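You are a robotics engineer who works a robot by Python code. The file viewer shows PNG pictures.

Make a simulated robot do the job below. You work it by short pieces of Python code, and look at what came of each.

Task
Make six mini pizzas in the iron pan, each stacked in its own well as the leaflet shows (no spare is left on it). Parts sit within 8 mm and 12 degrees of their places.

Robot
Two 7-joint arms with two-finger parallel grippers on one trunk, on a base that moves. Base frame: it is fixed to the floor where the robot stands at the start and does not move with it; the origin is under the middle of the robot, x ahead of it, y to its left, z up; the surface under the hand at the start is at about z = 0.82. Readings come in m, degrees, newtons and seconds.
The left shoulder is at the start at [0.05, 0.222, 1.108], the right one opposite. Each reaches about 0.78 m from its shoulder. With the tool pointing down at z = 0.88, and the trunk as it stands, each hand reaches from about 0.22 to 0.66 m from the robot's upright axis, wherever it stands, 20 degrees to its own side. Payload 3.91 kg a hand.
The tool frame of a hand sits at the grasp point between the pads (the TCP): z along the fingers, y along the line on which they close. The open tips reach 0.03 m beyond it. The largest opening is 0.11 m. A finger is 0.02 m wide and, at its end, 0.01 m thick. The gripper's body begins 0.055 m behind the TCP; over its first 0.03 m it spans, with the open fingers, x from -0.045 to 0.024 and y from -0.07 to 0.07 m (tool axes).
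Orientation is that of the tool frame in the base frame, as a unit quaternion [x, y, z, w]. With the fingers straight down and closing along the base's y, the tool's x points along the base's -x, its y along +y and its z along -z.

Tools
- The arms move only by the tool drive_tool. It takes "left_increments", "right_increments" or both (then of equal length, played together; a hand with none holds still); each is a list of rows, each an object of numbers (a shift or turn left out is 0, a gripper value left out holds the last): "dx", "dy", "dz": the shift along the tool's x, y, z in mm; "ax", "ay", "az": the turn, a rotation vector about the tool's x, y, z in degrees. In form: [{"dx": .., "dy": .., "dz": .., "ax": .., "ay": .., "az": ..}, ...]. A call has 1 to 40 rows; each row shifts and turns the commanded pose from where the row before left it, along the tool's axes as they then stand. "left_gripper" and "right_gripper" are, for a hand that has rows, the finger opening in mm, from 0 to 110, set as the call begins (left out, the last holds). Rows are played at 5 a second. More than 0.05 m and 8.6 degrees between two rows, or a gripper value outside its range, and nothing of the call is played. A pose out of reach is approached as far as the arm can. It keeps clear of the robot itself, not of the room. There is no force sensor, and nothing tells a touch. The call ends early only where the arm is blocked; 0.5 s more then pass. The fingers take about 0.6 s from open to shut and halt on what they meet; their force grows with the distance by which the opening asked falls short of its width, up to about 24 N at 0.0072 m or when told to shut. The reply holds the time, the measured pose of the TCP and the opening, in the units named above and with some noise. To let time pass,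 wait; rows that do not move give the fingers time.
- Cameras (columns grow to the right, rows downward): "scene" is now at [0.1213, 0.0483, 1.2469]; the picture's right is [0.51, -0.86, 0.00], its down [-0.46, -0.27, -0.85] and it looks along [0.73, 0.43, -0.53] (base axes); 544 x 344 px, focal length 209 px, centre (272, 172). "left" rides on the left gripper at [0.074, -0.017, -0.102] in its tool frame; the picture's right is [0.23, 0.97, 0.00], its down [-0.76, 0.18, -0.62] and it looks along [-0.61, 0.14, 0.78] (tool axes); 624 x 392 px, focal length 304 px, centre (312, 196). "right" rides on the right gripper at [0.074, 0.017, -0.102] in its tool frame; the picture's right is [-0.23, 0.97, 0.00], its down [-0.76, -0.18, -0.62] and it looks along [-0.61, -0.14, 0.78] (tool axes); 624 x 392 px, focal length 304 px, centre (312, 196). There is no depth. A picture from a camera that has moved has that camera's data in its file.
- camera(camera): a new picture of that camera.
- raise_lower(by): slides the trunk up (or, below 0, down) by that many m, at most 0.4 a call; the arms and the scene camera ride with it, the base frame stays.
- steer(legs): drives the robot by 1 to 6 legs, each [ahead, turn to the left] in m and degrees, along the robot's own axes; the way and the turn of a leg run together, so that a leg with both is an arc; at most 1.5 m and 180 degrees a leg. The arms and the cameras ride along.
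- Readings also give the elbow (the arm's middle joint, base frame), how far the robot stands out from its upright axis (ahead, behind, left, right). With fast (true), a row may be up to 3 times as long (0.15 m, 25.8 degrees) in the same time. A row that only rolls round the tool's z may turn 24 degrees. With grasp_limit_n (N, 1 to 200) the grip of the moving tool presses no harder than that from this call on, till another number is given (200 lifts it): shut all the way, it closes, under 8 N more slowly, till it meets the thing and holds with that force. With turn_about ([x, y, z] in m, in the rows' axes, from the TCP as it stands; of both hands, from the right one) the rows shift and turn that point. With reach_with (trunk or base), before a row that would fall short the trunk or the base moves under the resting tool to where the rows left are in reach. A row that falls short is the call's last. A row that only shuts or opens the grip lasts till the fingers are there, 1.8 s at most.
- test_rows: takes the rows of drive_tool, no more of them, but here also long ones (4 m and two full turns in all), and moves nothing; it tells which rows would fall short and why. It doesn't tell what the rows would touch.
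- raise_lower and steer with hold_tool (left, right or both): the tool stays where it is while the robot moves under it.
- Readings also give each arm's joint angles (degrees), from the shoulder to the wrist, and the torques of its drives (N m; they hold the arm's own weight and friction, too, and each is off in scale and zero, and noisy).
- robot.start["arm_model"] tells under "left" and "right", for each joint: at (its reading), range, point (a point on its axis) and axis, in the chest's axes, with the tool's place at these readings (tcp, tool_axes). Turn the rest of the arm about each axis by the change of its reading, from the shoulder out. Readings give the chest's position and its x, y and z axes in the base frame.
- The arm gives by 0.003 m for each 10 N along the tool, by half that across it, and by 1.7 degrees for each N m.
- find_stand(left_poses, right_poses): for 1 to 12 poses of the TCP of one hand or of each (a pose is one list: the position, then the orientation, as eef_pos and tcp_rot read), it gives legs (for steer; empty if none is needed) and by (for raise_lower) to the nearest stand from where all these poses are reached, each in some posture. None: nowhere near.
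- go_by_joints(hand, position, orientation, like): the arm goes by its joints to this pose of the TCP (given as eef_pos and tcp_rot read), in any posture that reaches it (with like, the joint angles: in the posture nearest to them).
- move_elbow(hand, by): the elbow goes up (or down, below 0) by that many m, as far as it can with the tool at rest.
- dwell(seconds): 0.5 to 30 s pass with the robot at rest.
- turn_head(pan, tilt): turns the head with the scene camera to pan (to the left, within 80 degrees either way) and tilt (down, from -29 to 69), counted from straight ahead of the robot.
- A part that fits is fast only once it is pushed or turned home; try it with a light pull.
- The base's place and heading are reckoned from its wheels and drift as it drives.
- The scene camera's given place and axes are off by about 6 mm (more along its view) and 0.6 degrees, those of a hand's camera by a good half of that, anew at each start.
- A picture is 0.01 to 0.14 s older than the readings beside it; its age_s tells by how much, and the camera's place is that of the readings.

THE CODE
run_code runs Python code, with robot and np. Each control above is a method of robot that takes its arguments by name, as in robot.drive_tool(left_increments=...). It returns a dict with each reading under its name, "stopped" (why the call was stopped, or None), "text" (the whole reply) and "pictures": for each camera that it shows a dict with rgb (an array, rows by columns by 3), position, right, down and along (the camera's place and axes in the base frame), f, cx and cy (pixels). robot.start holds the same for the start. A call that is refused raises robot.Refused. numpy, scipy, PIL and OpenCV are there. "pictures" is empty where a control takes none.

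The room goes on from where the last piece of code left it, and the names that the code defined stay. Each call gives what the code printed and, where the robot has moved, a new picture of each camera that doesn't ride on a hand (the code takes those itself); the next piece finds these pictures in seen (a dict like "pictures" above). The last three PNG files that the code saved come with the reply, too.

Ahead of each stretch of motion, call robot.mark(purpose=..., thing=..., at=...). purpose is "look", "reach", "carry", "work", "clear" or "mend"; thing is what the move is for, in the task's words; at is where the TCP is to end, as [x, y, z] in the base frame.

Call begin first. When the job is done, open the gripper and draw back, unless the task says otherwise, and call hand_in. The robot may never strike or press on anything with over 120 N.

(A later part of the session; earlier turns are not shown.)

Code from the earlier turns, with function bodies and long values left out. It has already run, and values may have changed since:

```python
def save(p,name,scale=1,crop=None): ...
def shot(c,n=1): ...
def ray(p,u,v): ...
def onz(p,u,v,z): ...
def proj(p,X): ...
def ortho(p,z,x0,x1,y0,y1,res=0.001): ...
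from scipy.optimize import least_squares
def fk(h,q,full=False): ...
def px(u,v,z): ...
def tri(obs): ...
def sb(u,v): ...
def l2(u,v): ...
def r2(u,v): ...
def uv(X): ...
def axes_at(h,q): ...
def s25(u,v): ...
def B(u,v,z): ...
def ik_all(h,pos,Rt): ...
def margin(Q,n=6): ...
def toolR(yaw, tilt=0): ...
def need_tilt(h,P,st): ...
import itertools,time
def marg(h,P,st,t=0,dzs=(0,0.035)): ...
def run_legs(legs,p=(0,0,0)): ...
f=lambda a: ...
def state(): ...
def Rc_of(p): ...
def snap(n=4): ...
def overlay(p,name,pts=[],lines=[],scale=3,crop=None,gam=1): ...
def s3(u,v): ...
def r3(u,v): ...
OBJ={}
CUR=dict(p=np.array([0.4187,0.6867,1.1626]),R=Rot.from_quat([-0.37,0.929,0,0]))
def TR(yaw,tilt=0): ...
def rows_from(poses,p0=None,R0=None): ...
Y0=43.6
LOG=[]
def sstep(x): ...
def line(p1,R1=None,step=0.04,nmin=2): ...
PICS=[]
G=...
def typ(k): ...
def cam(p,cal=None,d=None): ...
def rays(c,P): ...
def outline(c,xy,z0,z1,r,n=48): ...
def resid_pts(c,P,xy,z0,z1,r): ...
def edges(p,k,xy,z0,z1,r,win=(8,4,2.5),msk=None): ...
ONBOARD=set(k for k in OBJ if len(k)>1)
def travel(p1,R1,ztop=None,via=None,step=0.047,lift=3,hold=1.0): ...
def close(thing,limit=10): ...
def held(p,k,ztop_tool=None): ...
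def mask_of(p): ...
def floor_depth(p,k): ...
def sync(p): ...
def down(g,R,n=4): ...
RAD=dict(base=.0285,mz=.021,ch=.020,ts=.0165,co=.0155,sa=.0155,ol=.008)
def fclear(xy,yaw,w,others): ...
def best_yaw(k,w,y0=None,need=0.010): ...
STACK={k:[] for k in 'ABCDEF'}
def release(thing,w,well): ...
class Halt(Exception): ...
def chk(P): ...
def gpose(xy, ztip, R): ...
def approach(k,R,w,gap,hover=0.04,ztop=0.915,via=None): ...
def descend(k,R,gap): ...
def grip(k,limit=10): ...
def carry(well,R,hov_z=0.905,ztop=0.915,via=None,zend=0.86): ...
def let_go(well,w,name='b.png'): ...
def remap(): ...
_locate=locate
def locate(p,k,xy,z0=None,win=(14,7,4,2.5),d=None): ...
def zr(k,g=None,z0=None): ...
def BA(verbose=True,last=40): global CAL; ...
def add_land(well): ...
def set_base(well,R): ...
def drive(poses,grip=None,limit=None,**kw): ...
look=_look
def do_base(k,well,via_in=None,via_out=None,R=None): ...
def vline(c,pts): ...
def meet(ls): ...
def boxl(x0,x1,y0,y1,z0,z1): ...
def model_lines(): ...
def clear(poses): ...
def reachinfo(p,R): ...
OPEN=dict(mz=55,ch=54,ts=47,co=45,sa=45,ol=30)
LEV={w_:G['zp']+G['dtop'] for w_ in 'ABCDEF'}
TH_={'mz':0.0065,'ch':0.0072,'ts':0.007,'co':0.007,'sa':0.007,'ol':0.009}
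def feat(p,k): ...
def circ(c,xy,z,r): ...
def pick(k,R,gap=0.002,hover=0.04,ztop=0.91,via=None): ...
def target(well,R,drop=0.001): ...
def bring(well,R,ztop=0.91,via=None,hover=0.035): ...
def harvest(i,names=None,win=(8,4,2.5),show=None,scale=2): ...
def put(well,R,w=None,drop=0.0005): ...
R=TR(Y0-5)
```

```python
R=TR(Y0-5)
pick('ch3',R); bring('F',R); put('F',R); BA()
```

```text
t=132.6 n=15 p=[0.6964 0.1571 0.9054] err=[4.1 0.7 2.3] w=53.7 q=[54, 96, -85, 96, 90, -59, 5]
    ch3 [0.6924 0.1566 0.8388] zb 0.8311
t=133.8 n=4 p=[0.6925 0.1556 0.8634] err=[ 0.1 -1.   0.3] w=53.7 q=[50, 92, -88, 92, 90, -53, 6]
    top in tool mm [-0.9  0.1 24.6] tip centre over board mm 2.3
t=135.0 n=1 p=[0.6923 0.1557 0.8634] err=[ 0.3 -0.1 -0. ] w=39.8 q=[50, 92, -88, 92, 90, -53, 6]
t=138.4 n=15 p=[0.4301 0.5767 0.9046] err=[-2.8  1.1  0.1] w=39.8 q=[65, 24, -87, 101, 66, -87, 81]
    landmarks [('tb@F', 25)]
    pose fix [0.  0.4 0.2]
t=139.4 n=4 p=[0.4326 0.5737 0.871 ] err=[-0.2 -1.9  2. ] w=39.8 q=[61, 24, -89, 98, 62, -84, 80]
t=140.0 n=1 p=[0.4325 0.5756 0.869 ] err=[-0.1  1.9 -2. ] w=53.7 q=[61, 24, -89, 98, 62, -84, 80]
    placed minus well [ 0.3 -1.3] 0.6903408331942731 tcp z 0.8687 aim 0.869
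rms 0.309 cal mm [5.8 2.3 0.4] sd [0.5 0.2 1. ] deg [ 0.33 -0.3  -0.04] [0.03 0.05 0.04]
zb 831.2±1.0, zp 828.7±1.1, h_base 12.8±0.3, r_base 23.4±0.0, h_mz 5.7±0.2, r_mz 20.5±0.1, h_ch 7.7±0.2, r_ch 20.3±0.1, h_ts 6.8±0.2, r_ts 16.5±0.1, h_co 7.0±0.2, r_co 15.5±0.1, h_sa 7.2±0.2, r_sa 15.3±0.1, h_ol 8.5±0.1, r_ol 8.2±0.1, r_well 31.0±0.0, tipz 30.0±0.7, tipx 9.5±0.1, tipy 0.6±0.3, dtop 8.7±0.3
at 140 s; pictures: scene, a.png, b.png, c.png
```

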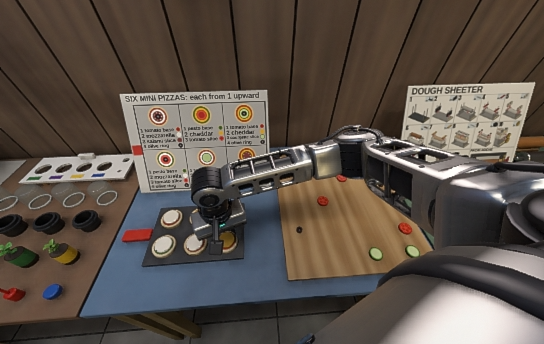

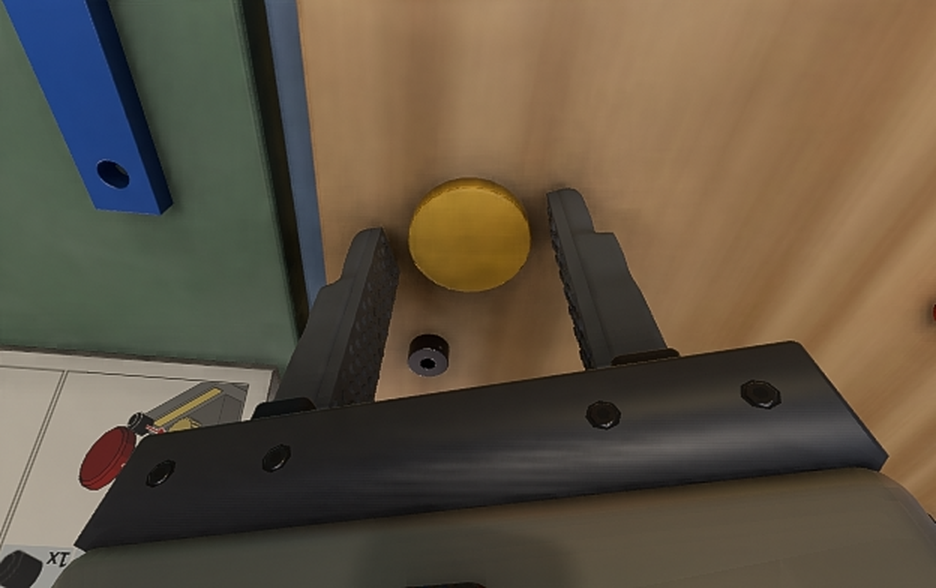

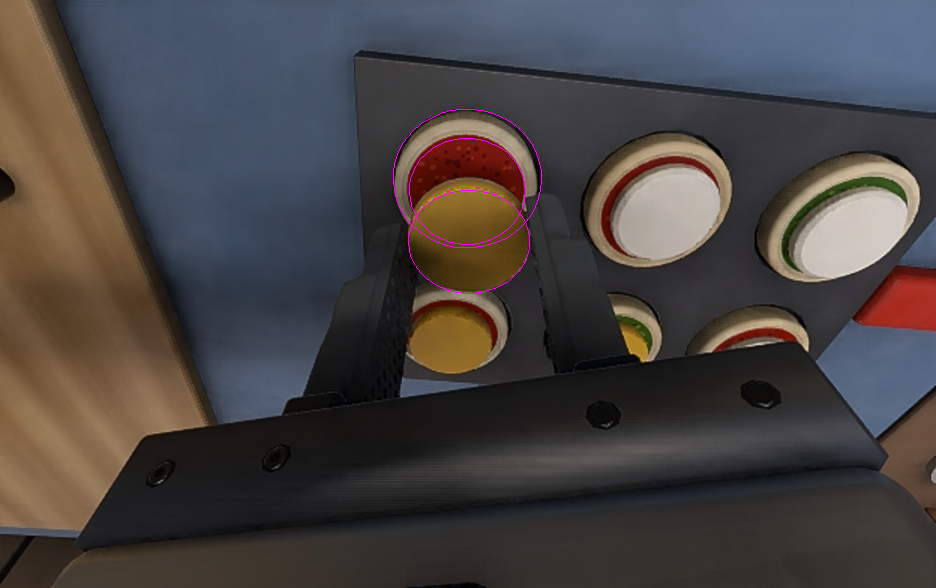

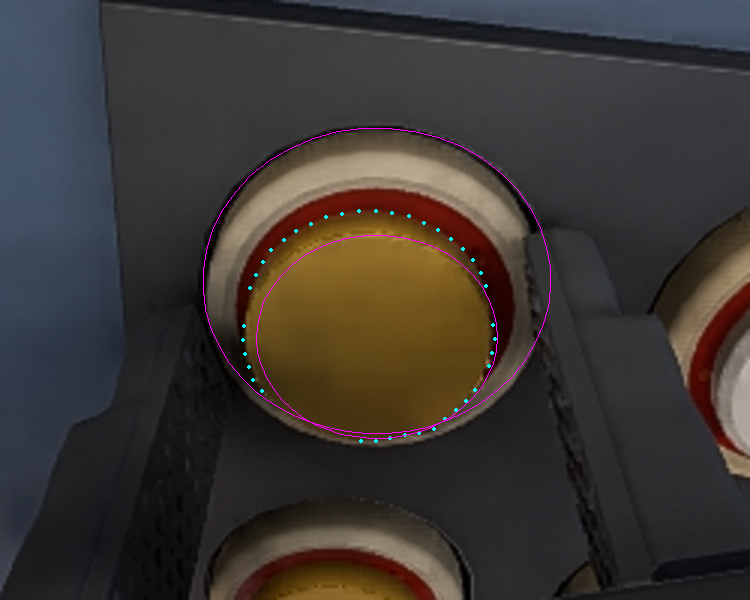

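```python
t0=time.time(); BA(True,last=1000); print(time.time()-t0)
_BA=BA
def BA(verbose=True,last=None): return _BA(verbose,1000)
def relevel():
    for w_ in 'ABCDEF': LEV[w_]=G['zp']+G['dtop']+sum(TH_[k[:2]] for k in STACK[w_][1:])
relevel(); print(LEV)
R=TR(Y0+5)
pick('ts1',R); relevel(); bring('D',R); put('D',R)
```

```text
rms 0.312 cal mm [5.9 2.2 0.5] sd [0.5 0.2 1. ] deg [ 0.33 -0.35 -0.06] [0.03 0.04 0.03]
zb 831.1±1.0, zp 828.5±1.0, h_base 13.1±0.1, r_base 23.4±0.0, h_mz 5.8±0.2, r_mz 20.5±0.1, h_ch 7.5±0.2, r_ch 20.4±0.1, h_ts 6.7±0.2, r_ts 16.5±0.1, h_co 6.9±0.2, r_co 15.6±0.1, h_sa 7.2±0.2, r_sa 15.3±0.1, h_ol 8.4±0.1, r_ol 8.3±0.1, r_well 30.9±0.0, tipz 30.0±0.7, tipx 9.5±0.1, tipy 0.6±0.3, dtop 8.7±0.3
3.4242842197418213
{'A': 0.8437680445603779, 'B': 0.8444680445603779, 'C': 0.8444680445603779, 'D': 0.8437680445603779, 'E': 0.8437680445603779, 'F': 0.8444680445603779}
t=142.6 n=11 p=[0.6343 0.3426 0.9033] err=[ 2.1 -1.1  0.2] w=46.7 q=[62, 74, -84, 108, 75, -72, 31]
    ts1 [0.6321 0.3438 0.8379] zb 0.8311
t=143.8 n=4 p=[0.6317 0.3428 0.8637] err=[-0.4 -1.   0.6] w=46.7 q=[58, 71, -86, 103, 73, -67, 30]
    top in tool mm [-0.4 -0.7 24.6] tip centre over board mm 1.4
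t=145.1 n=1 p=[0.6317 0.3428 0.8636] err=[ 0.2 -1.2  1.1] w=32.9 q=[57, 71, -86, 103, 73, -67, 30]
t=148.3 n=14 p=[0.3811 0.7295 0.9111] err=[ 2.2  2.8 -0.1] w=32.8 q=[69, -8, -86, 58, 68, -85, 62]
    landmarks []
    pose fix [0. 0. 0.]
t=149.4 n=4 p=[0.3775 0.727  0.8779] err=[-1.4  0.3  2.2] w=32.8 q=[66, -9, -88, 55, 68, -81, 61]
t=150.0 n=1 p=[0.3791 0.7256 0.8752] err=[ 1.6 -1.4 -2.7] w=47.4 q=[66, -9, -89, 55, 68, -81, 60]
    placed minus well [0.9 1.2] 0.73641636759124 tcp z 0.8749 aim 0.8757
at 150 s; pictures: scene, a.png, b.png, c.png
```

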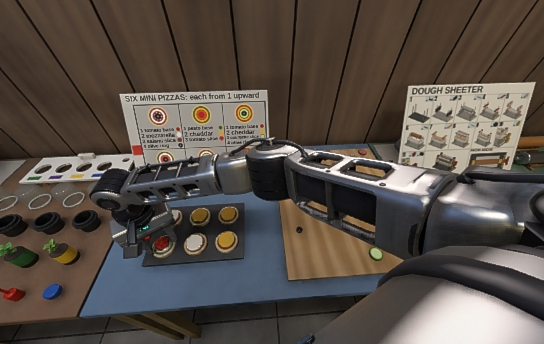

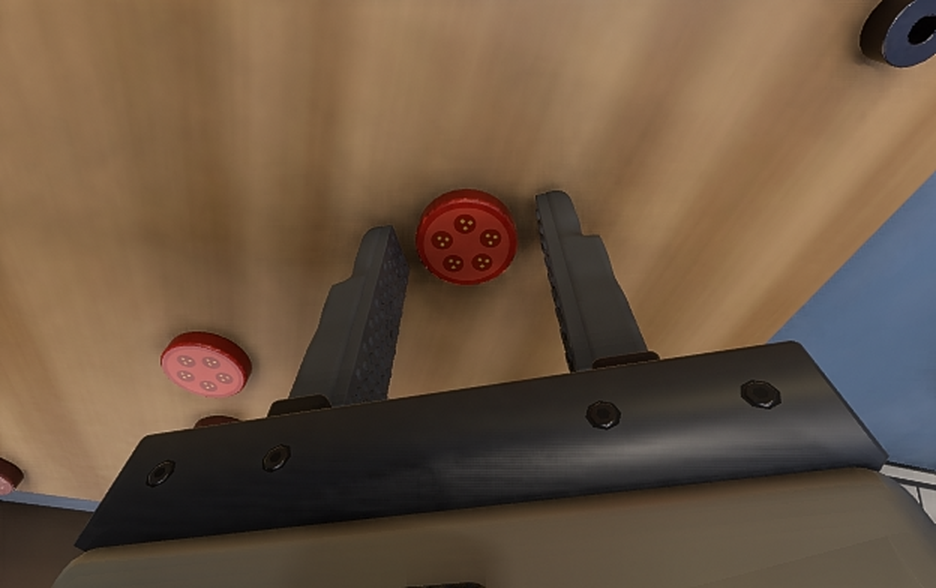

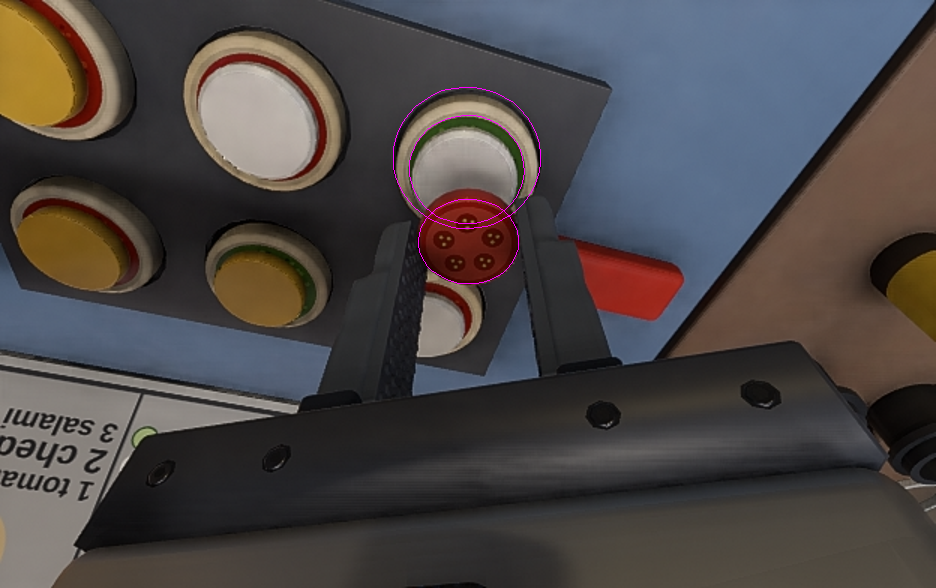

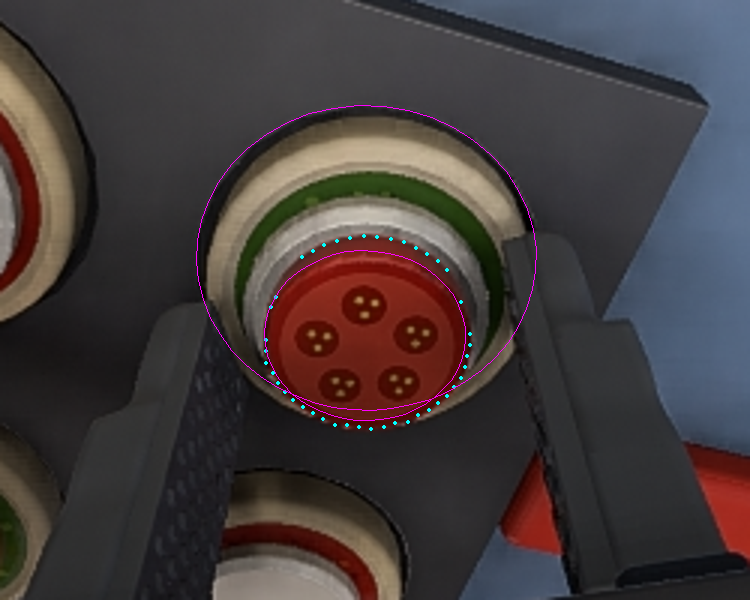

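```python
def stackfit(well,k,z0,pics,verbose=True):
    obs=[]
    for i in pics:
        p=dict(PICS[i]); 
        if p['tag'].startswith('rel'): p['held']=None
        E=edges(p,k+'*',OBJ[well][:2],*zr(k,z0=z0),win=(5,3,2.5))
        if E is not None and len(E)>24: obs.append((cam(p),E,p['tag']))
    if not obs: return None
    h=G['h_'+k[:2]]; r=G['r_'+k[:2]]
    s=least_squares(lambda x:np.concatenate([resid_pts(c,E,x[:2],x[2],x[2]+h,r+x[3]) for c,E,_ in obs]),np.r_[OBJ[well][:2],z0,0],loss='cauchy',f_scale=0.7)
    print(well,k,[o[2] for o in obs],'xy off',((s.x[:2]-OBJ[well][:2])*1e3).round(1),'dz',round((s.x[2]-z0)*1e3,1),'dr',round(s.x[3]*1e3,1),'rms',np.sqrt(np.mean(s.fun**2)).round(2))
    return s.x
tags=[p['tag'] for p in PICS]
def since(well,n): 
    idx=[i for i,t in enumerate(tags) if t=='rel '+well]; end=idx[n+1]-1 if len(idx)>n+1 else len(tags)
    return [i for i in range(idx[n],end) if tags[i][-1] in 'ABCDEF']
for w_ in 'ABCDEF': stackfit(w_,STACK[w_][1],G['zp']+G['dtop'],since(w_,1))
for l in LOG[-4:]: print([x for x in l.split('\n') if x.startswith(('right_joint','right_eef','chest p'))])
```

```text
A mz1 ['rel A', 'hov C', 'rel C'] xy off [2.5 0.4] dz 0.9 dr 0.1 rms 1.13
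B ch2 ['rel B', 'hov C', 'rel C', 'hov D', 'rel D'] xy off [ 0.5 -0. ] dz 0.8 dr 0.1 rms 1.0
C ch1 ['rel C', 'hov F', 'hov D', 'rel D'] xy off [-1.9 -0.8] dz 1.5 dr -0.0 rms 1.19
D mz2 ['rel D', 'hov E', 'hov B', 'rel B', 'hov F', 'rel F'] xy off [ 0.5 -0.3] dz 1.2 dr 0.2 rms 0.75
E mz3 ['rel E', 'hov F', 'rel F', 'hov D', 'rel D'] xy off [-0.8 -0.1] dz 0.9 dr 0.4 rms 1.08
F ch3 ['rel F'] xy off [18.9  7.2] dz -32.6 dr 5.6 rms 0.3
['right_eef_pos: [0.6317, 0.3428, 0.8636]', 'right_joint angles: [57.4, 70.8, -86.2, 103.4, 72.6, -66.7, 30.4]', 'right_joint torques: [8.15, 4.88, 5.37, 1.78, 0.03, 0.0, -0.12]', 'chest position: [0.1151, 0.3489, 1.2365]']
['right_eef_pos: [0.3811, 0.7295, 0.9111]', 'right_joint angles: [68.6, -8.1, -85.5, 58.4, 68.0, -85.3, 61.6]', 'right_joint torques: [13.07, -1.61, 4.9, 2.56, -0.09, 0.13, -0.06]', 'chest position: [0.1153, 0.3489, 1.2366]']
['right_eef_pos: [0.3775, 0.727, 0.8779]', 'right_joint angles: [66.5, -9.0, -88.5, 55.2, 67.8, -81.3, 60.6]', 'right_joint torques: [11.37, -2.69, 4.11, 1.77, -0.06, 0.47, -0.15]', 'chest position: [0.1157, 0.348, 1.2345]']
['right_eef_pos: [0.3791, 0.7256, 0.8752]', 'right_joint angles: [66.3, -9.0, -88.6, 55.0, 67.7, -81.1, 60.5]', 'right_joint torques: [12.56, -2.59, 4.33, 2.32, -0.03, 0.03, -0.03]', 'chest position: [0.1153, 0.3492, 1.2355]']
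at 150 s; pictures: none, as the robot has not moved
```

```python
def relevel():
    for w_ in 'ABCDEF': LEV[w_]=G['zp']+G['dtop']+0.0011+sum(TH_[k[:2]] for k in STACK[w_][1:])
R=TR(Y0+5)
pick('ts2',R); relevel(); bring('B',R); put('B',R)
```

```text
t=153.9 n=17 p=[0.7465 0.2932 0.9008] err=[-0.9  1.6 -2.3] w=47.4 q=[63, 72, -82, 81, 85, -71, 4]
    ts2 [0.7474 0.2917 0.8379] zb 0.8311
t=155.1 n=4 p=[0.7481 0.2915 0.8637] err=[ 0.7 -0.2  0.6] w=47.4 q=[59, 69, -83, 77, 84, -66, 3]
    top in tool mm [ 0.4  0.  25.4] tip centre over board mm 2.2
t=156.2 n=1 p=[0.7482 0.2915 0.8637] err=[ 0.6 -0.3  0.4] w=32.8 q=[59, 69, -83, 77, 84, -66, 3]
t=159.7 n=15 p=[0.4842 0.6809 0.9144] err=[1.9 0.9 0.6] w=32.8 q=[70, 9, -85, 67, 72, -84, 53]
    landmarks []
    pose fix [0. 0. 0.]
t=161.0 n=4 p=[0.4819 0.6802 0.8799] err=[-0.4  0.2  1.6] w=32.8 q=[67, 7, -86, 63, 69, -81, 52]
t=161.5 n=1 p=[0.4819 0.6801 0.8798] err=[ 0.  -0.1 -0.1] w=46.8 q=[67, 7, -86, 63, 69, -81, 52]
    placed minus well [-0.2  0.4] 0.3876673865279705 tcp z 0.878 aim 0.8783
at 162 s; pictures: scene, a.png, b.png, c.png
```

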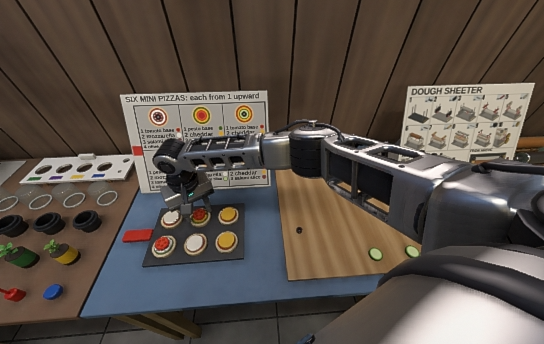

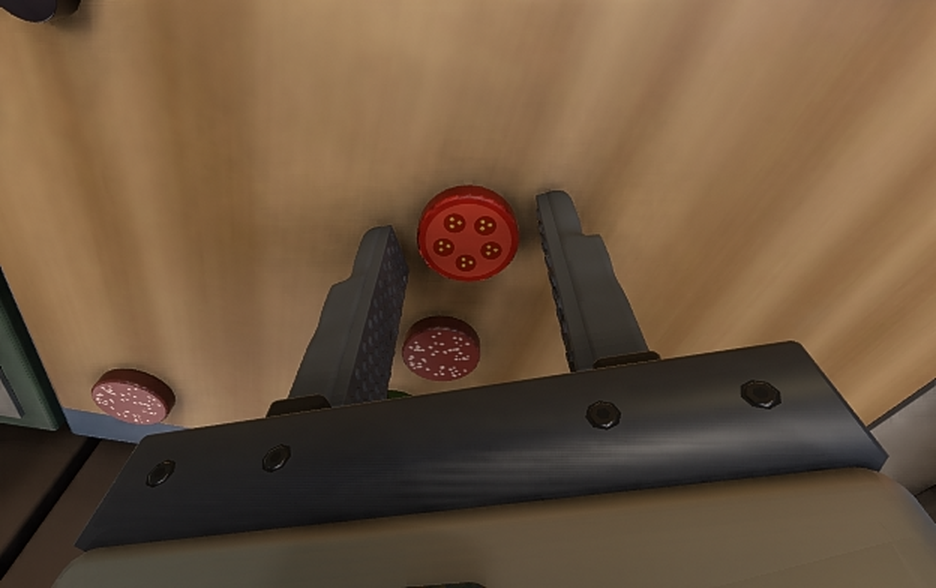

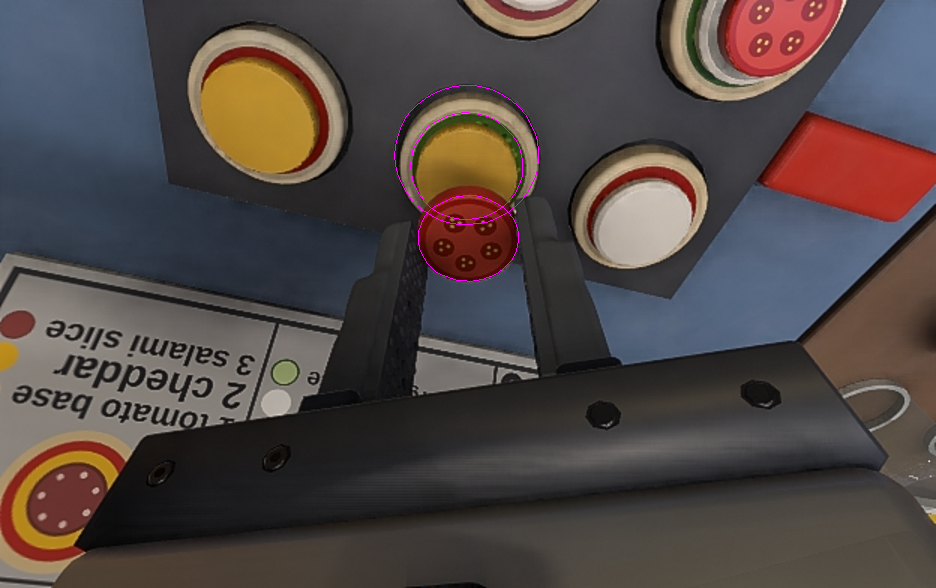

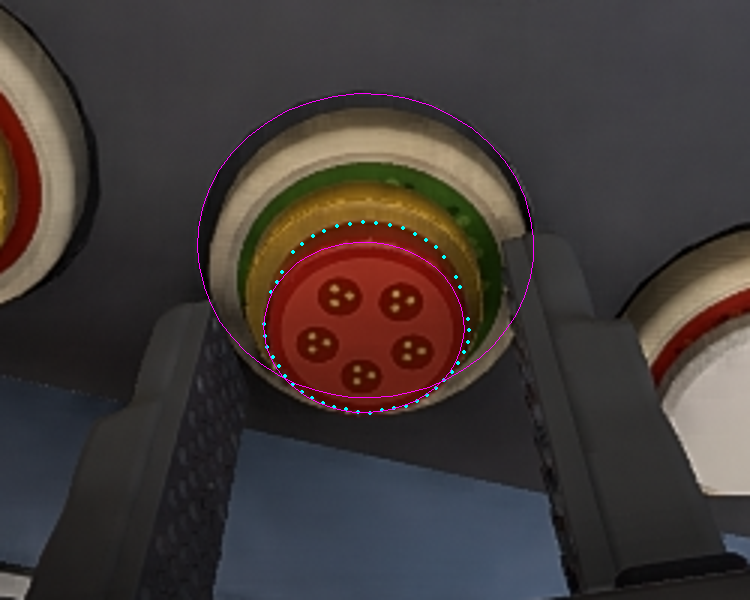

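```python
assert STACK['B'][-1]=='ts2' and CUR['w']>0.044
R=TR(Y0-5)
pick('sa1',R,via=B(0.72,0.2,0)); relevel(); bring('A',R,via=B(0.71,0.2,0)); put('A',R)
```

```text
t=165.1 n=15 p=[0.8012 0.3149 0.9012] err=[ 3.   0.  -1.9] w=44.5 q=[66, 61, -81, 61, 86, -74, 4]
    sa1 [0.7983 0.3148 0.8384] zb 0.8312
t=166.3 n=4 p=[0.7973 0.3132 0.8631] err=[-1.  -1.6 -0.1] w=44.5 q=[62, 59, -81, 57, 86, -69, 3]
    top in tool mm [-0.9  0.4 25.1] tip centre over board mm 2.2
t=167.5 n=1 p=[0.7973 0.3133 0.863 ] err=[-0.5 -0.6 -0.3] w=31.2 q=[62, 59, -81, 57, 86, -69, 3]
t=171.3 n=17 p=[0.4546 0.7538 0.9179] err=[ 0.2 -0.2  4.8] w=31.2 q=[73, -11, -84, 38, 72, -82, 55]
    landmarks []
    pose fix [0. 0. 0.]
t=172.7 n=4 p=[0.4551 0.7552 0.8772] err=[ 0.7  1.2 -0.4] w=31.2 q=[69, -17, -84, 26, 71, -78, 48]
t=173.2 n=1 p=[0.4553 0.7554 0.8772] err=[0.2 0.2 0. ] w=45.1 q=[69, -17, -84, 26, 71, -78, 48]
    placed minus well [2.3 1.1] 0.6921833204244686 tcp z 0.8779 aim 0.8776
at 173 s; pictures: scene, a.png, b.png, c.png
```

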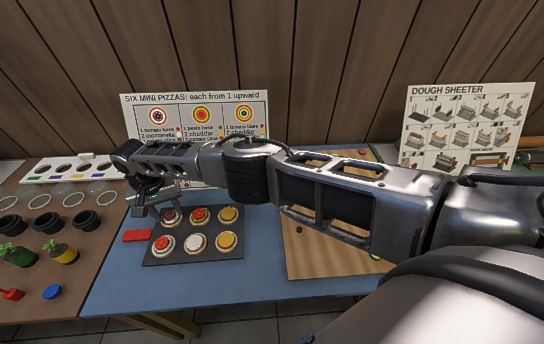

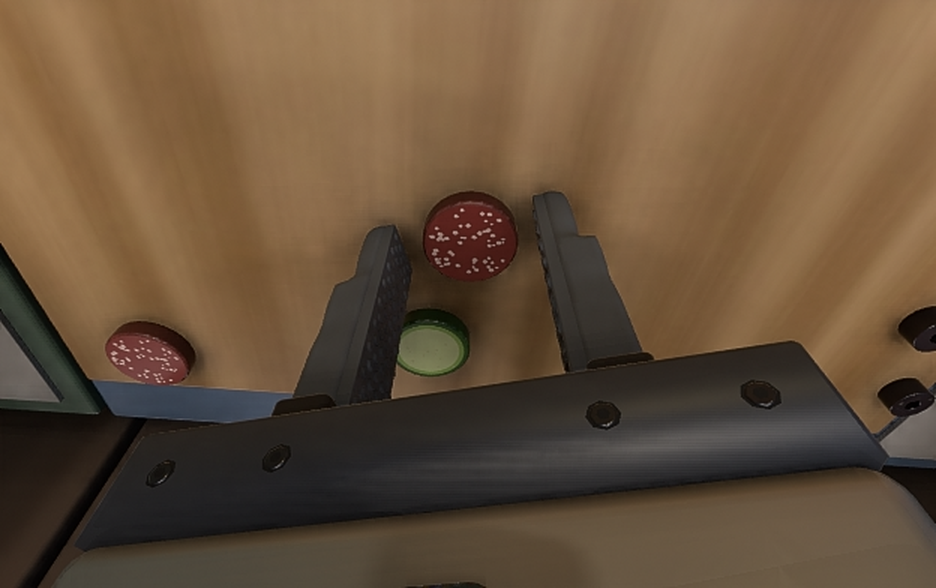

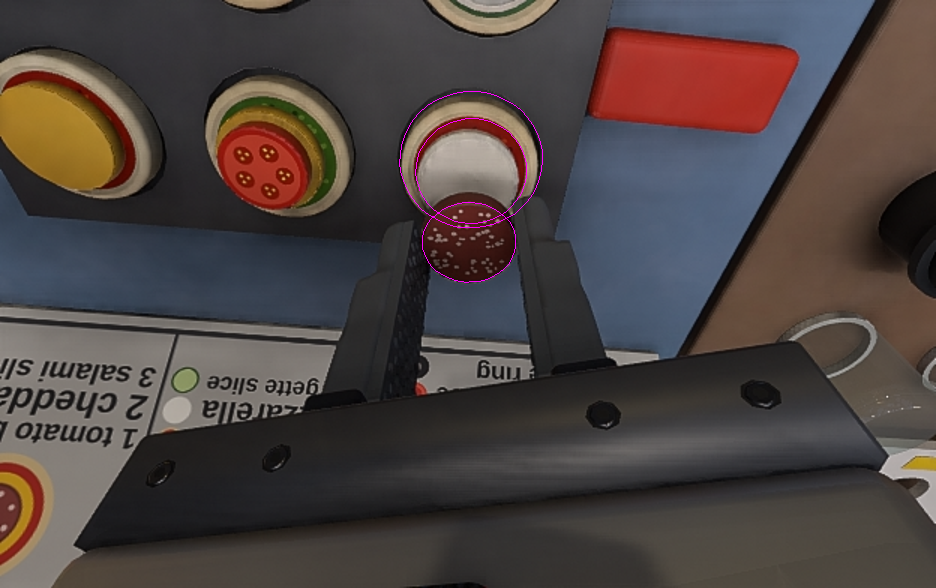

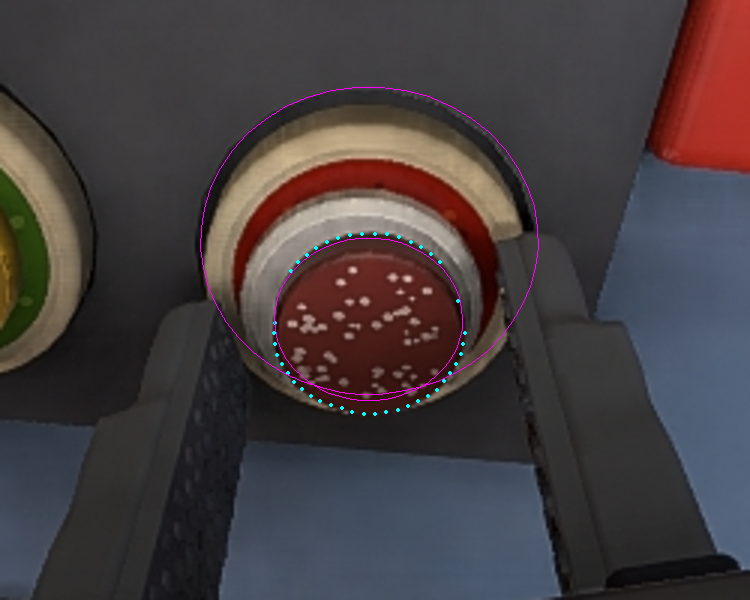

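```python
R=TR(Y0-5)
pick('co2',R,hover=0.035,ztop=0.912,via=B(0.65,0.1,0)); relevel(); bring('E',R,via=B(0.63,0.1,0)); put('E',R)
```

```text
t=177.0 n=17 p=[0.5016 0.1978 0.8982] err=[-0.3 -0.4  0.1] w=45.1 q=[50, 106, -97, 138, 59, -53, 47]
    co2 [0.5019 0.1983 0.8379] zb 0.8311
t=178.3 n=4 p=[0.5002 0.1978 0.8626] err=[-1.7 -0.5 -0.5] w=45.1 q=[47, 100, -101, 134, 51, -49, 53]
    top in tool mm [-0.3 -0.1 24.5] tip centre over board mm 1.3
t=179.3 n=1 p=[0.5002 0.1977 0.8624] err=[-1.2 -0.4  0.1] w=32.1 q=[47, 100, -101, 134, 51, -49, 53]
t=183.0 n=15 p=[0.4096 0.6533 0.9103] err=[ 3.6  1.8 -1.9] w=32.1 q=[68, 9, -87, 83, 68, -87, 78]
    landmarks [('ol2', 37)]
    pose fix [-0.  -0.1 -0. ]
t=184.1 n=4 p=[0.4065 0.6514 0.8777] err=[ 0.4 -0.1  1. ] w=32.1 q=[64, 9, -89, 81, 65, -84, 78]
t=184.6 n=1 p=[0.4064 0.6504 0.8765] err=[-0.1 -1.  -1.2] w=44.9 q=[64, 9, -89, 81, 65, -84, 78]
    placed minus well [1.7 0.2] 0.8535669990477402 tcp z 0.8764 aim 0.8767
at 185 s; pictures: scene, a.png, b.png, c.png
```

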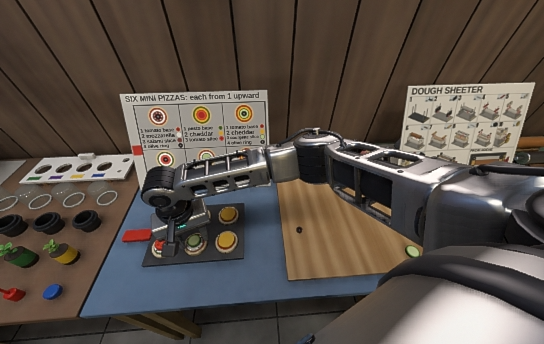

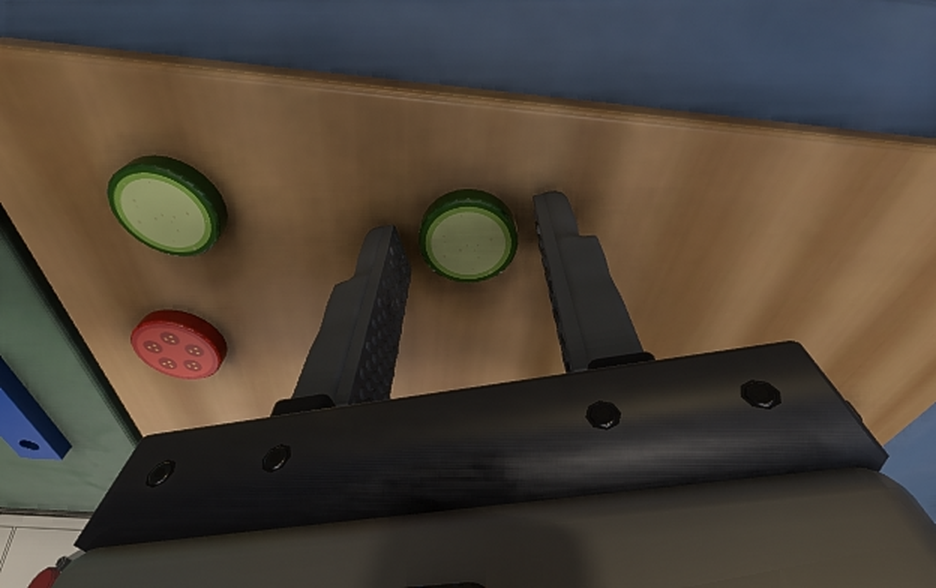

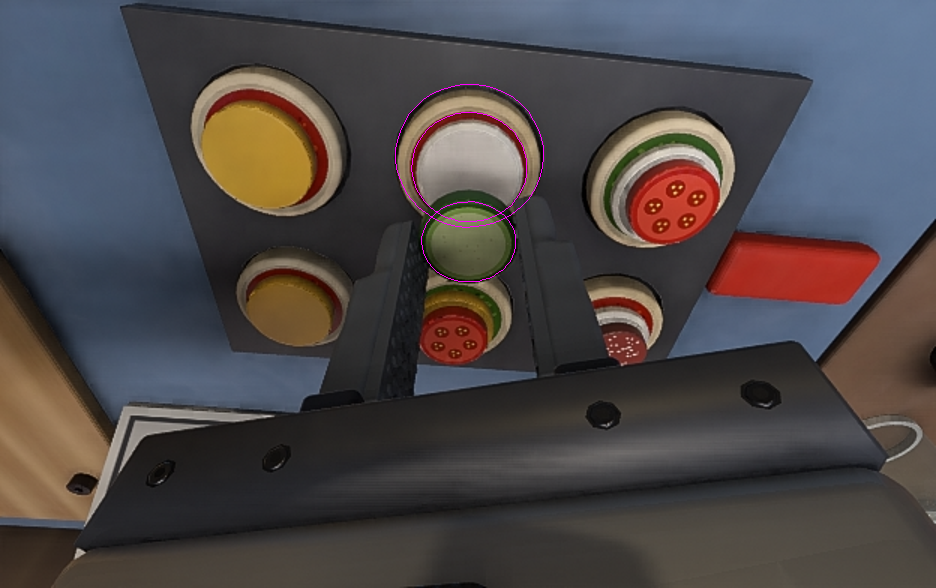

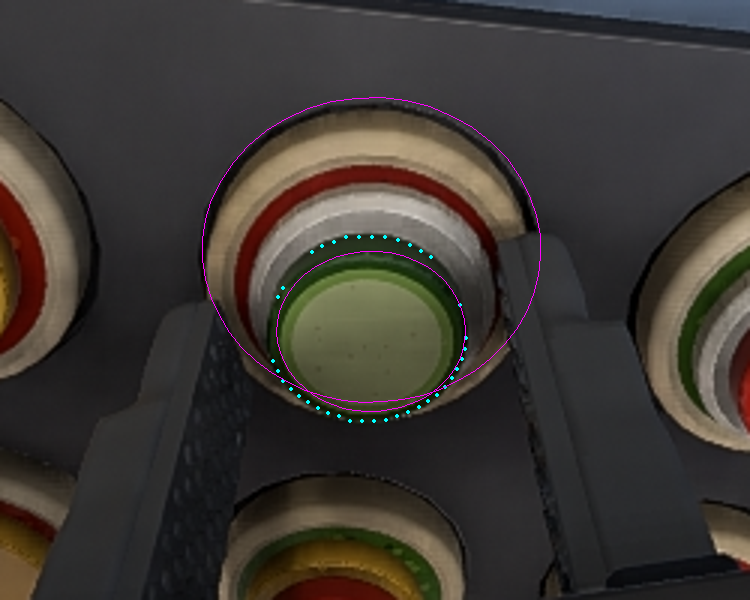

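```python
R=TR(Y0-5)
pick('co3',R,hover=0.038,ztop=0.912,via=B(0.65,0.05,0)); relevel(); bring('C',R,via=B(0.63,0.05,0)); put('C',R)
```

```text
t=188.4 n=17 p=[0.5328 0.1067 0.9025] err=[ 0.3 -0.3  1.5] w=44.9 q=[51, 119, -102, 128, 73, -42, 19]
    co3 [0.5324 0.1072 0.8378] zb 0.831
t=189.6 n=4 p=[0.5346 0.1087 0.8614] err=[ 2.2  1.5 -1.6] w=44.9 q=[51, 111, -108, 123, 67, -37, 26]
    top in tool mm [ 2.   0.2 23.6] tip centre over board mm 0.4
t=190.5 n=1 p=[0.5344 0.1088 0.8614] err=[ 0.2  0.4 -0. ] w=31.9 q=[51, 111, -108, 123, 67, -37, 25]
t=193.9 n=15 p=[0.5114 0.6047 0.914 ] err=[ 0.9 -0.3  2. ] w=31.7 q=[69, 25, -85, 86, 71, -85, 66]
    landmarks []
    pose fix [0. 0. 0.]
t=195.1 n=4 p=[0.5113 0.6028 0.8774] err=[ 0.8 -2.2  0.9] w=31.7 q=[66, 24, -87, 82, 69, -80, 65]
t=195.6 n=1 p=[0.5112 0.6033 0.8772] err=[-0.1  0.5 -0.2] w=45.0 q=[66, 24, -87, 82, 69, -80, 65]
    placed minus well None None tcp z 0.8762 aim 0.8765
at 196 s; pictures: scene, a.png, b.png, c.png
```

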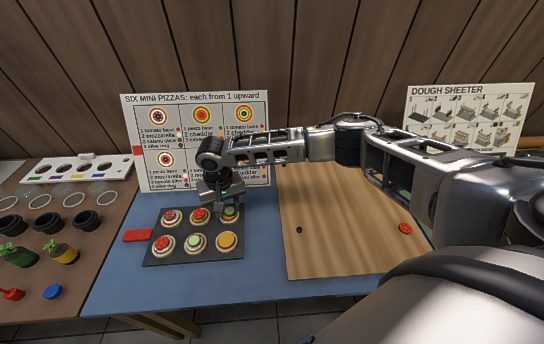

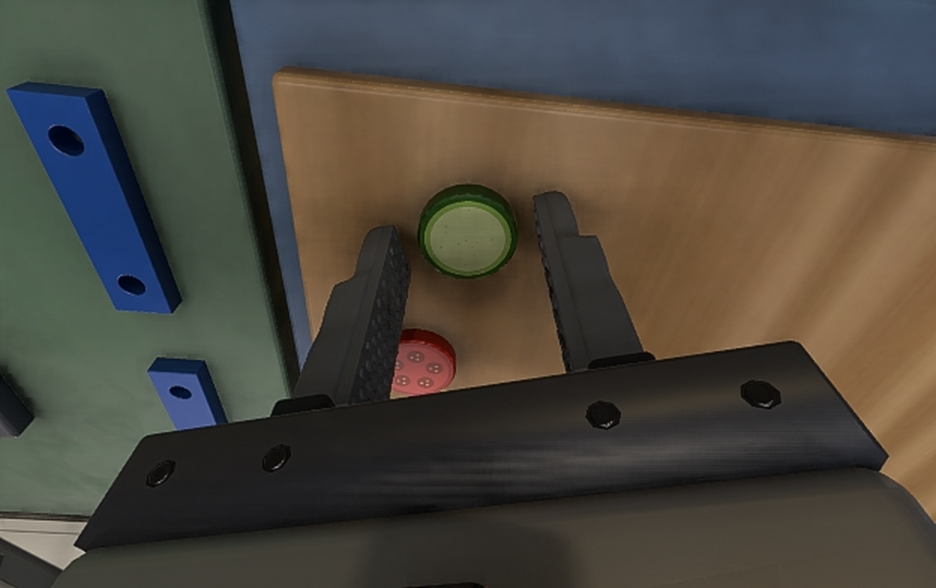

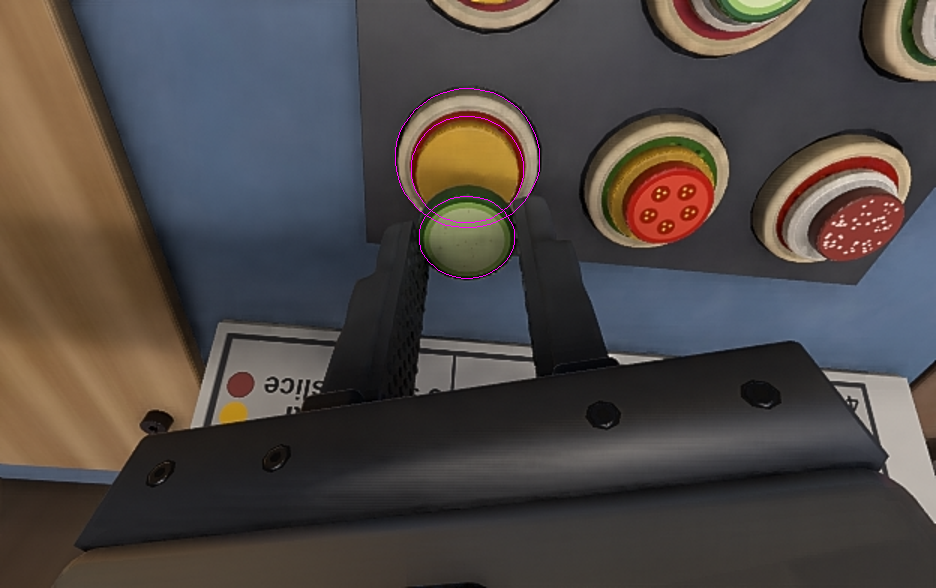

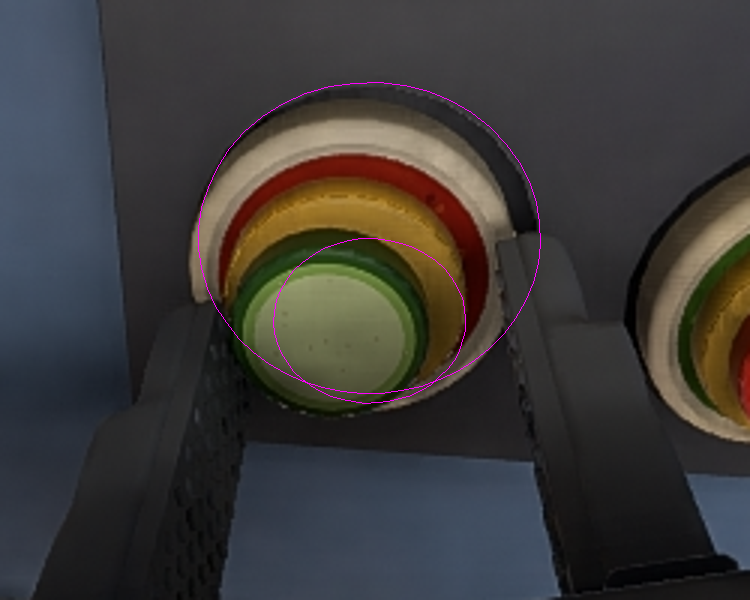

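```python
p=look('chk C',5); c=cam(p); W=OBJ['C']
save(p,'a.png',6,(220,60,410,210))
for l in LOG[-3:]: print([x for x in l.split('\n') if x.startswith(('right_joint t','right_eef','right_tcp'))])
_m=mask_of; mask_of=lambda p: np.zeros((392,624),np.uint8)
zc=G['zp']+G['dtop']+0.0011
for k,z0,dy in [('co3*',zc+0.0072,-0.0065),('ch1*',zc,-0.004),('tb@C',None,-0.003)]:
    g=W[:2]+(p['Rt']@[0,dy,0])[:2]; xy,E,rms=_locate(p,k,g,z0=z0,win=(4,2.5))
    print(k,None if xy is None else (p['Rt'].T@np.r_[xy-W[:2],0]*1e3).round(1),rms,None if E is None else len(E))
mask_of=_m
print('tips centre minus well (tool)',(p['Rt'].T@(p['tcp']+p['Rt']@[0,0,.03]-np.r_[W[:2],zc+0.0072])*1e3).round(1))
```

```text
['right_eef_pos: [0.5114, 0.6047, 0.914]', 'right_tcp_rot: [-0.332, 0.943, 0.0, -0.001]', 'right_joint torques: [13.33, 0.02, 6.07, 1.63, -0.11, 0.14, -0.12]']
['right_eef_pos: [0.5113, 0.6028, 0.8774]', 'right_tcp_rot: [-0.328, 0.945, 0.001, -0.002]', 'right_joint torques: [11.38, 0.17, 4.82, 1.42, -0.23, 0.29, -0.12]']
['right_eef_pos: [0.5112, 0.6033, 0.8772]', 'right_tcp_rot: [-0.328, 0.945, 0.001, -0.002]', 'right_joint torques: [11.71, 0.23, 4.16, 1.37, 0.0, 0.08, -0.06]']
co3* [-1.1 -6.9 -0. ] 0.34658192678507377 37
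ch1* [-0.1 -4.3 -0. ] 0.7978370385889707 37
tb@C [-0.3 -3.  -0. ] 0.2731536434426394 32
tips centre minus well (tool) [-2.5 -1.  -0.7]
at 196 s; pictures: a.png
```

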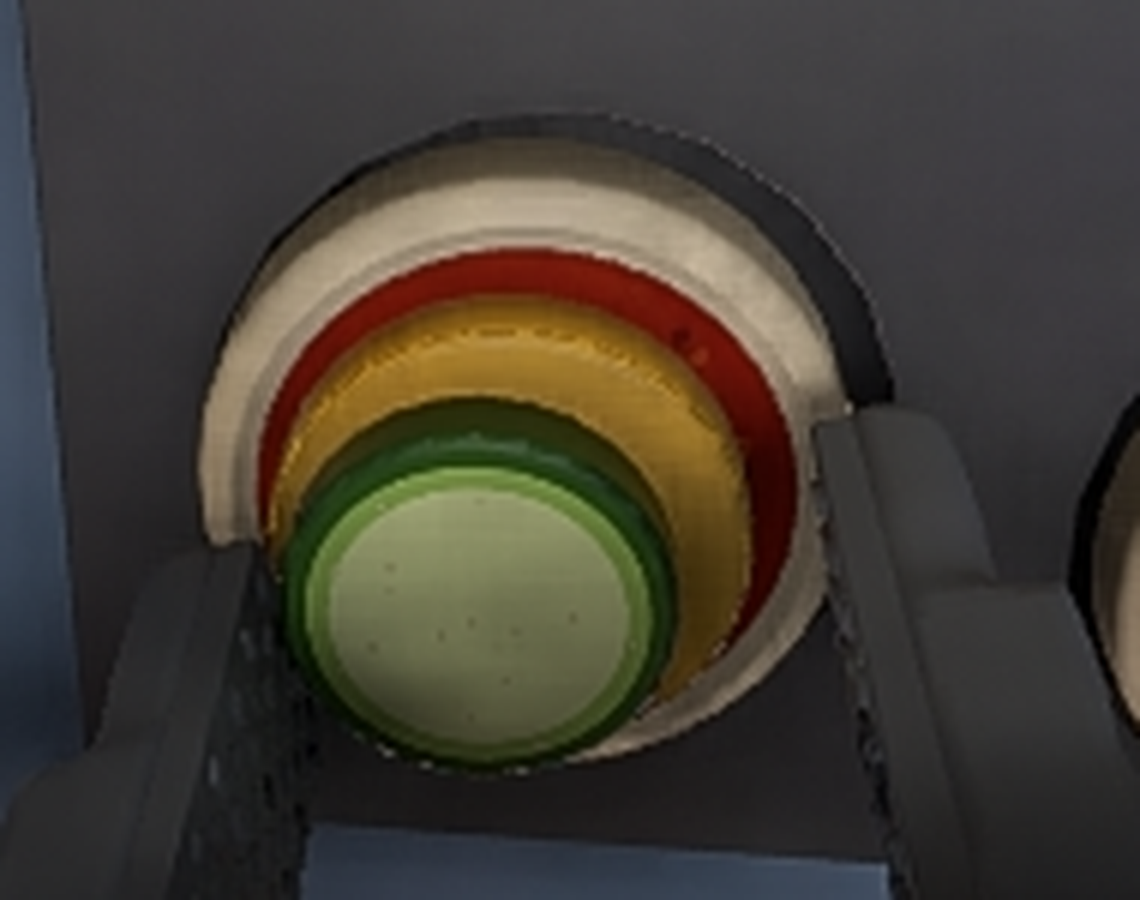

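```python
def layers(p,well,spec):
    global mask_of
    _m=mask_of; mask_of=lambda p: np.zeros((392,624),np.uint8); W=OBJ[well]
    try:
        for k,z0,dy in spec:
            g=W[:2]+(p['Rt']@[0,dy,0])[:2]; xy,E,rms=_locate(p,k,g,z0=z0,win=(7,4,2.5))
            print('   ',k,None if xy is None else (p['Rt'].T@np.r_[xy-W[:2],0]*1e3).round(1),rms,None if E is None else len(E))
    finally: mask_of=_m
robot.mark(purpose='mend',thing='courgette slice',at=CUR['p'].round(4).tolist())
close('co3',limit=8); p=look('mend C',4); save(p,'a.png',5,(220,60,410,210))
layers(p,'C',[('co3*',zc+0.0072,-0.001),('ch1*',zc,-0.001),('tb@C',None,-0.001)])
```

```text
t=197.0 n=1 p=[0.5114 0.6031 0.8773] err=[ 0.2 -0.2  0.1] w=31.9 q=[66, 24, -87, 83, 69, -80, 66]
    co3* [ 0.2  0.1 -0. ] 0.35652436960588757 37
    ch1* [ 0.8 -1.5 -0. ] 1.2082873450776568 29
    tb@C [ 0.3  0.2 -0. ] 0.24638926493087057 28
at 197 s; pictures: scene, a.png
```

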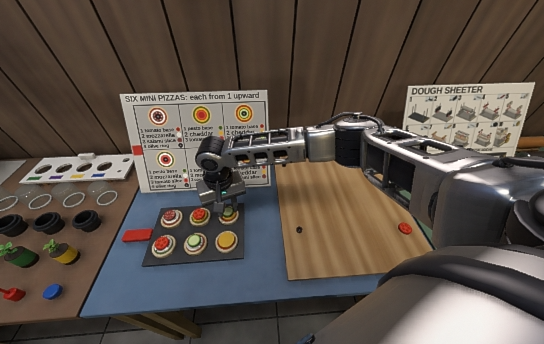

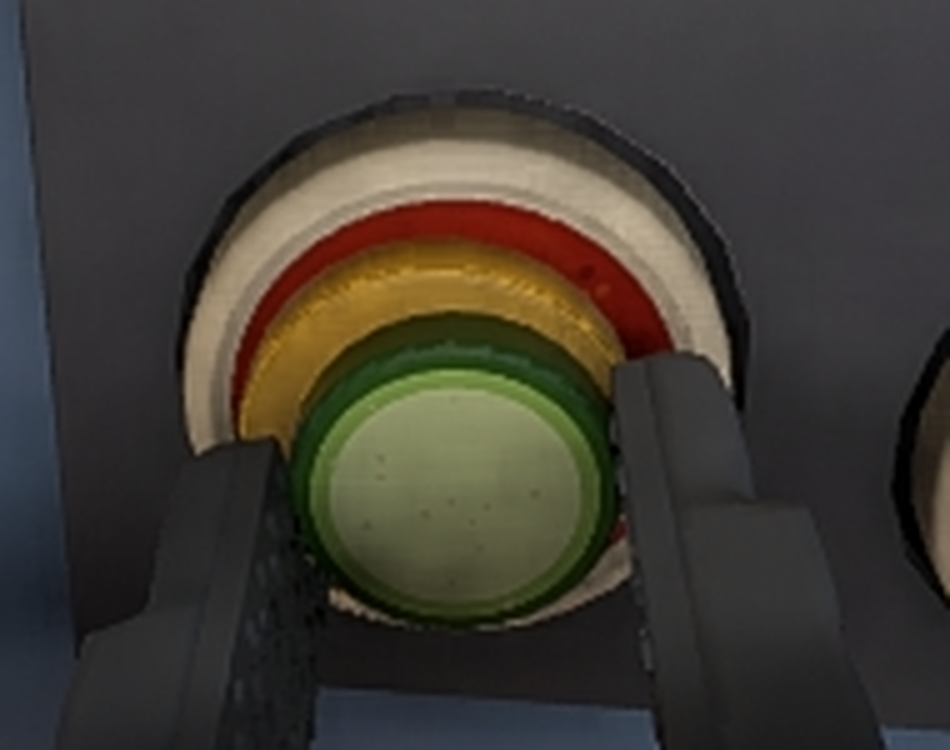

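```python
drive([(CUR['p']+[0,0,0.002],CUR['R'])])
robot.mark(purpose='clear',thing='courgette slice',at=CUR['p'].round(4).tolist())
drive([(CUR['p'],CUR['R'])],grip=45); p=look('mend2 C',4); save(p,'a.png',5,(220,60,410,210))
layers(p,'C',[('co3*',zc+0.0072,-0.001),('ch1*',zc,-0.001),('tb@C',None,-0.001)])
print([x for x in LOG[-1].split('\n') if x.startswith(('right_joint t','right_eef','right_tcp'))])
# options for the far salami
for k in ['sa2','ol2']:
  oth=[(OBJ[j],RAD[typ(j)]) for j in ONBOARD if j!=k]; print(k,uv(OBJ[k]).round(4))
  for t in [5,10,13,16,20,25]:
    out=[]
    for y in Y0+np.arange(-110,91,5):
        R=TR(y,t); g=gpose(OBJ[k],G['zb']+0.002,R); c=min(clear([(g,R),(g+[0,0,.02],R),(g+[0,0,.035],R)])); fc=fclear(OBJ[k],y,OPEN[k[:2]]/1e3,oth); ri=reachinfo(g,R)
        if ri is None or ri[0]<18 or fc<0.006: continue
        out.append((c,round(y-Y0),round(float(fc),3),ri))
    out.sort(reverse=True); print('  tilt',t,out[:4])
```

```text
t=197.7 n=1 p=[0.5109 0.6031 0.8784] err=[-0.5  0.  -0.9] w=31.6 q=[66, 24, -87, 83, 69, -80, 66]
t=198.2 n=1 p=[0.511  0.6031 0.8785] err=[0.1 0.  0.1] w=45.0 q=[66, 24, -87, 83, 69, -80, 66]
    co3* [ 0.3 -0.2 -0. ] 0.41710072902612927 34
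    ch1* [ 1.1 -1.5 -0. ] 1.6536730851579602 34
    tb@C [ 0.6  0.1 -0. ] 3.5160544099063173 30
['right_eef_pos: [0.511, 0.6031, 0.8785]', 'right_tcp_rot: [-0.327, 0.945, 0.001, 0.001]', 'right_joint torques: [12.83, 0.01, 5.56, 2.02, 0.0, 0.01, -0.08]']
sa2 [ 0.9268 -0.1071  0.8381]
  tilt 5 []
  tilt 10 []
  tilt 13 [(0.008, -35, 0.066, (18, 16)), (0.007, -40, 0.066, (19, 17)), (0.007, -45, 0.067, (19, 17)), (0.007, -50, 0.068, (18, 16))]
  tilt 16 [(0.018, -75, 0.078, (20, 18)), (0.015, -70, 0.076, (24, 22)), (0.013, -65, 0.073, (27, 25)), (0.011, -25, 0.066, (28, 26))]
  tilt 20 [(0.03, -85, 0.084, (23, 21)), (0.026, -80, 0.081, (29, 27)), (0.023, -75, 0.078, (32, 30)), (0.02, -70, 0.076, (35, 33))]
  tilt 25 [(0.04, -90, 0.087, (27, 25)), (0.038, -95, 0.089, (18, 16)), (0.037, -85, 0.084, (33, 31)), (0.033, -80, 0.081, (38, 36))]
ol2 [0.8821 0.2028 0.8394]
  tilt 5 [(0.017, 65, 0.009, (45, 43)), (0.014, 70, 0.008, (44, 42)), (0.014, 60, 0.01, (46, 44)), (0.01, 75, 0.009, (43, 41))]
  tilt 10 [(0.025, 65, 0.009, (46, 44)), (0.022, 70, 0.008, (44, 42)), (0.022, 60, 0.01, (48, 46)), (0.018, 75, 0.009, (42, 40))]
  tilt 13 [(0.03, 65, 0.009, (47, 45)), (0.027, 70, 0.008, (44, 42)), (0.027, 60, 0.01, (49, 47)), (0.023, 75, 0.009, (42, 40))]
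  tilt 16 [(0.035, 65, 0.009, (47, 45)), (0.032, 70, 0.008, (44, 42)), (0.032, 60, 0.01, (50, 48)), (0.028, 55, 0.011, (52, 50))]
  tilt 20 [(0.041, 65, 0.009, (47, 45)), (0.039, 70, 0.008, (43, 41)), (0.039, 60, 0.01, (50, 48)), (0.035, 55, 0.011, (53, 51))]
  tilt 25 [(0.043, 65, 0.009, (46, 44)), (0.042, 70, 0.008, (41, 39)), (0.04, 60, 0.01, (50, 48)), (0.038, 75, 0.009, (36, 34))]
at 198 s; pictures: scene, a.png
```

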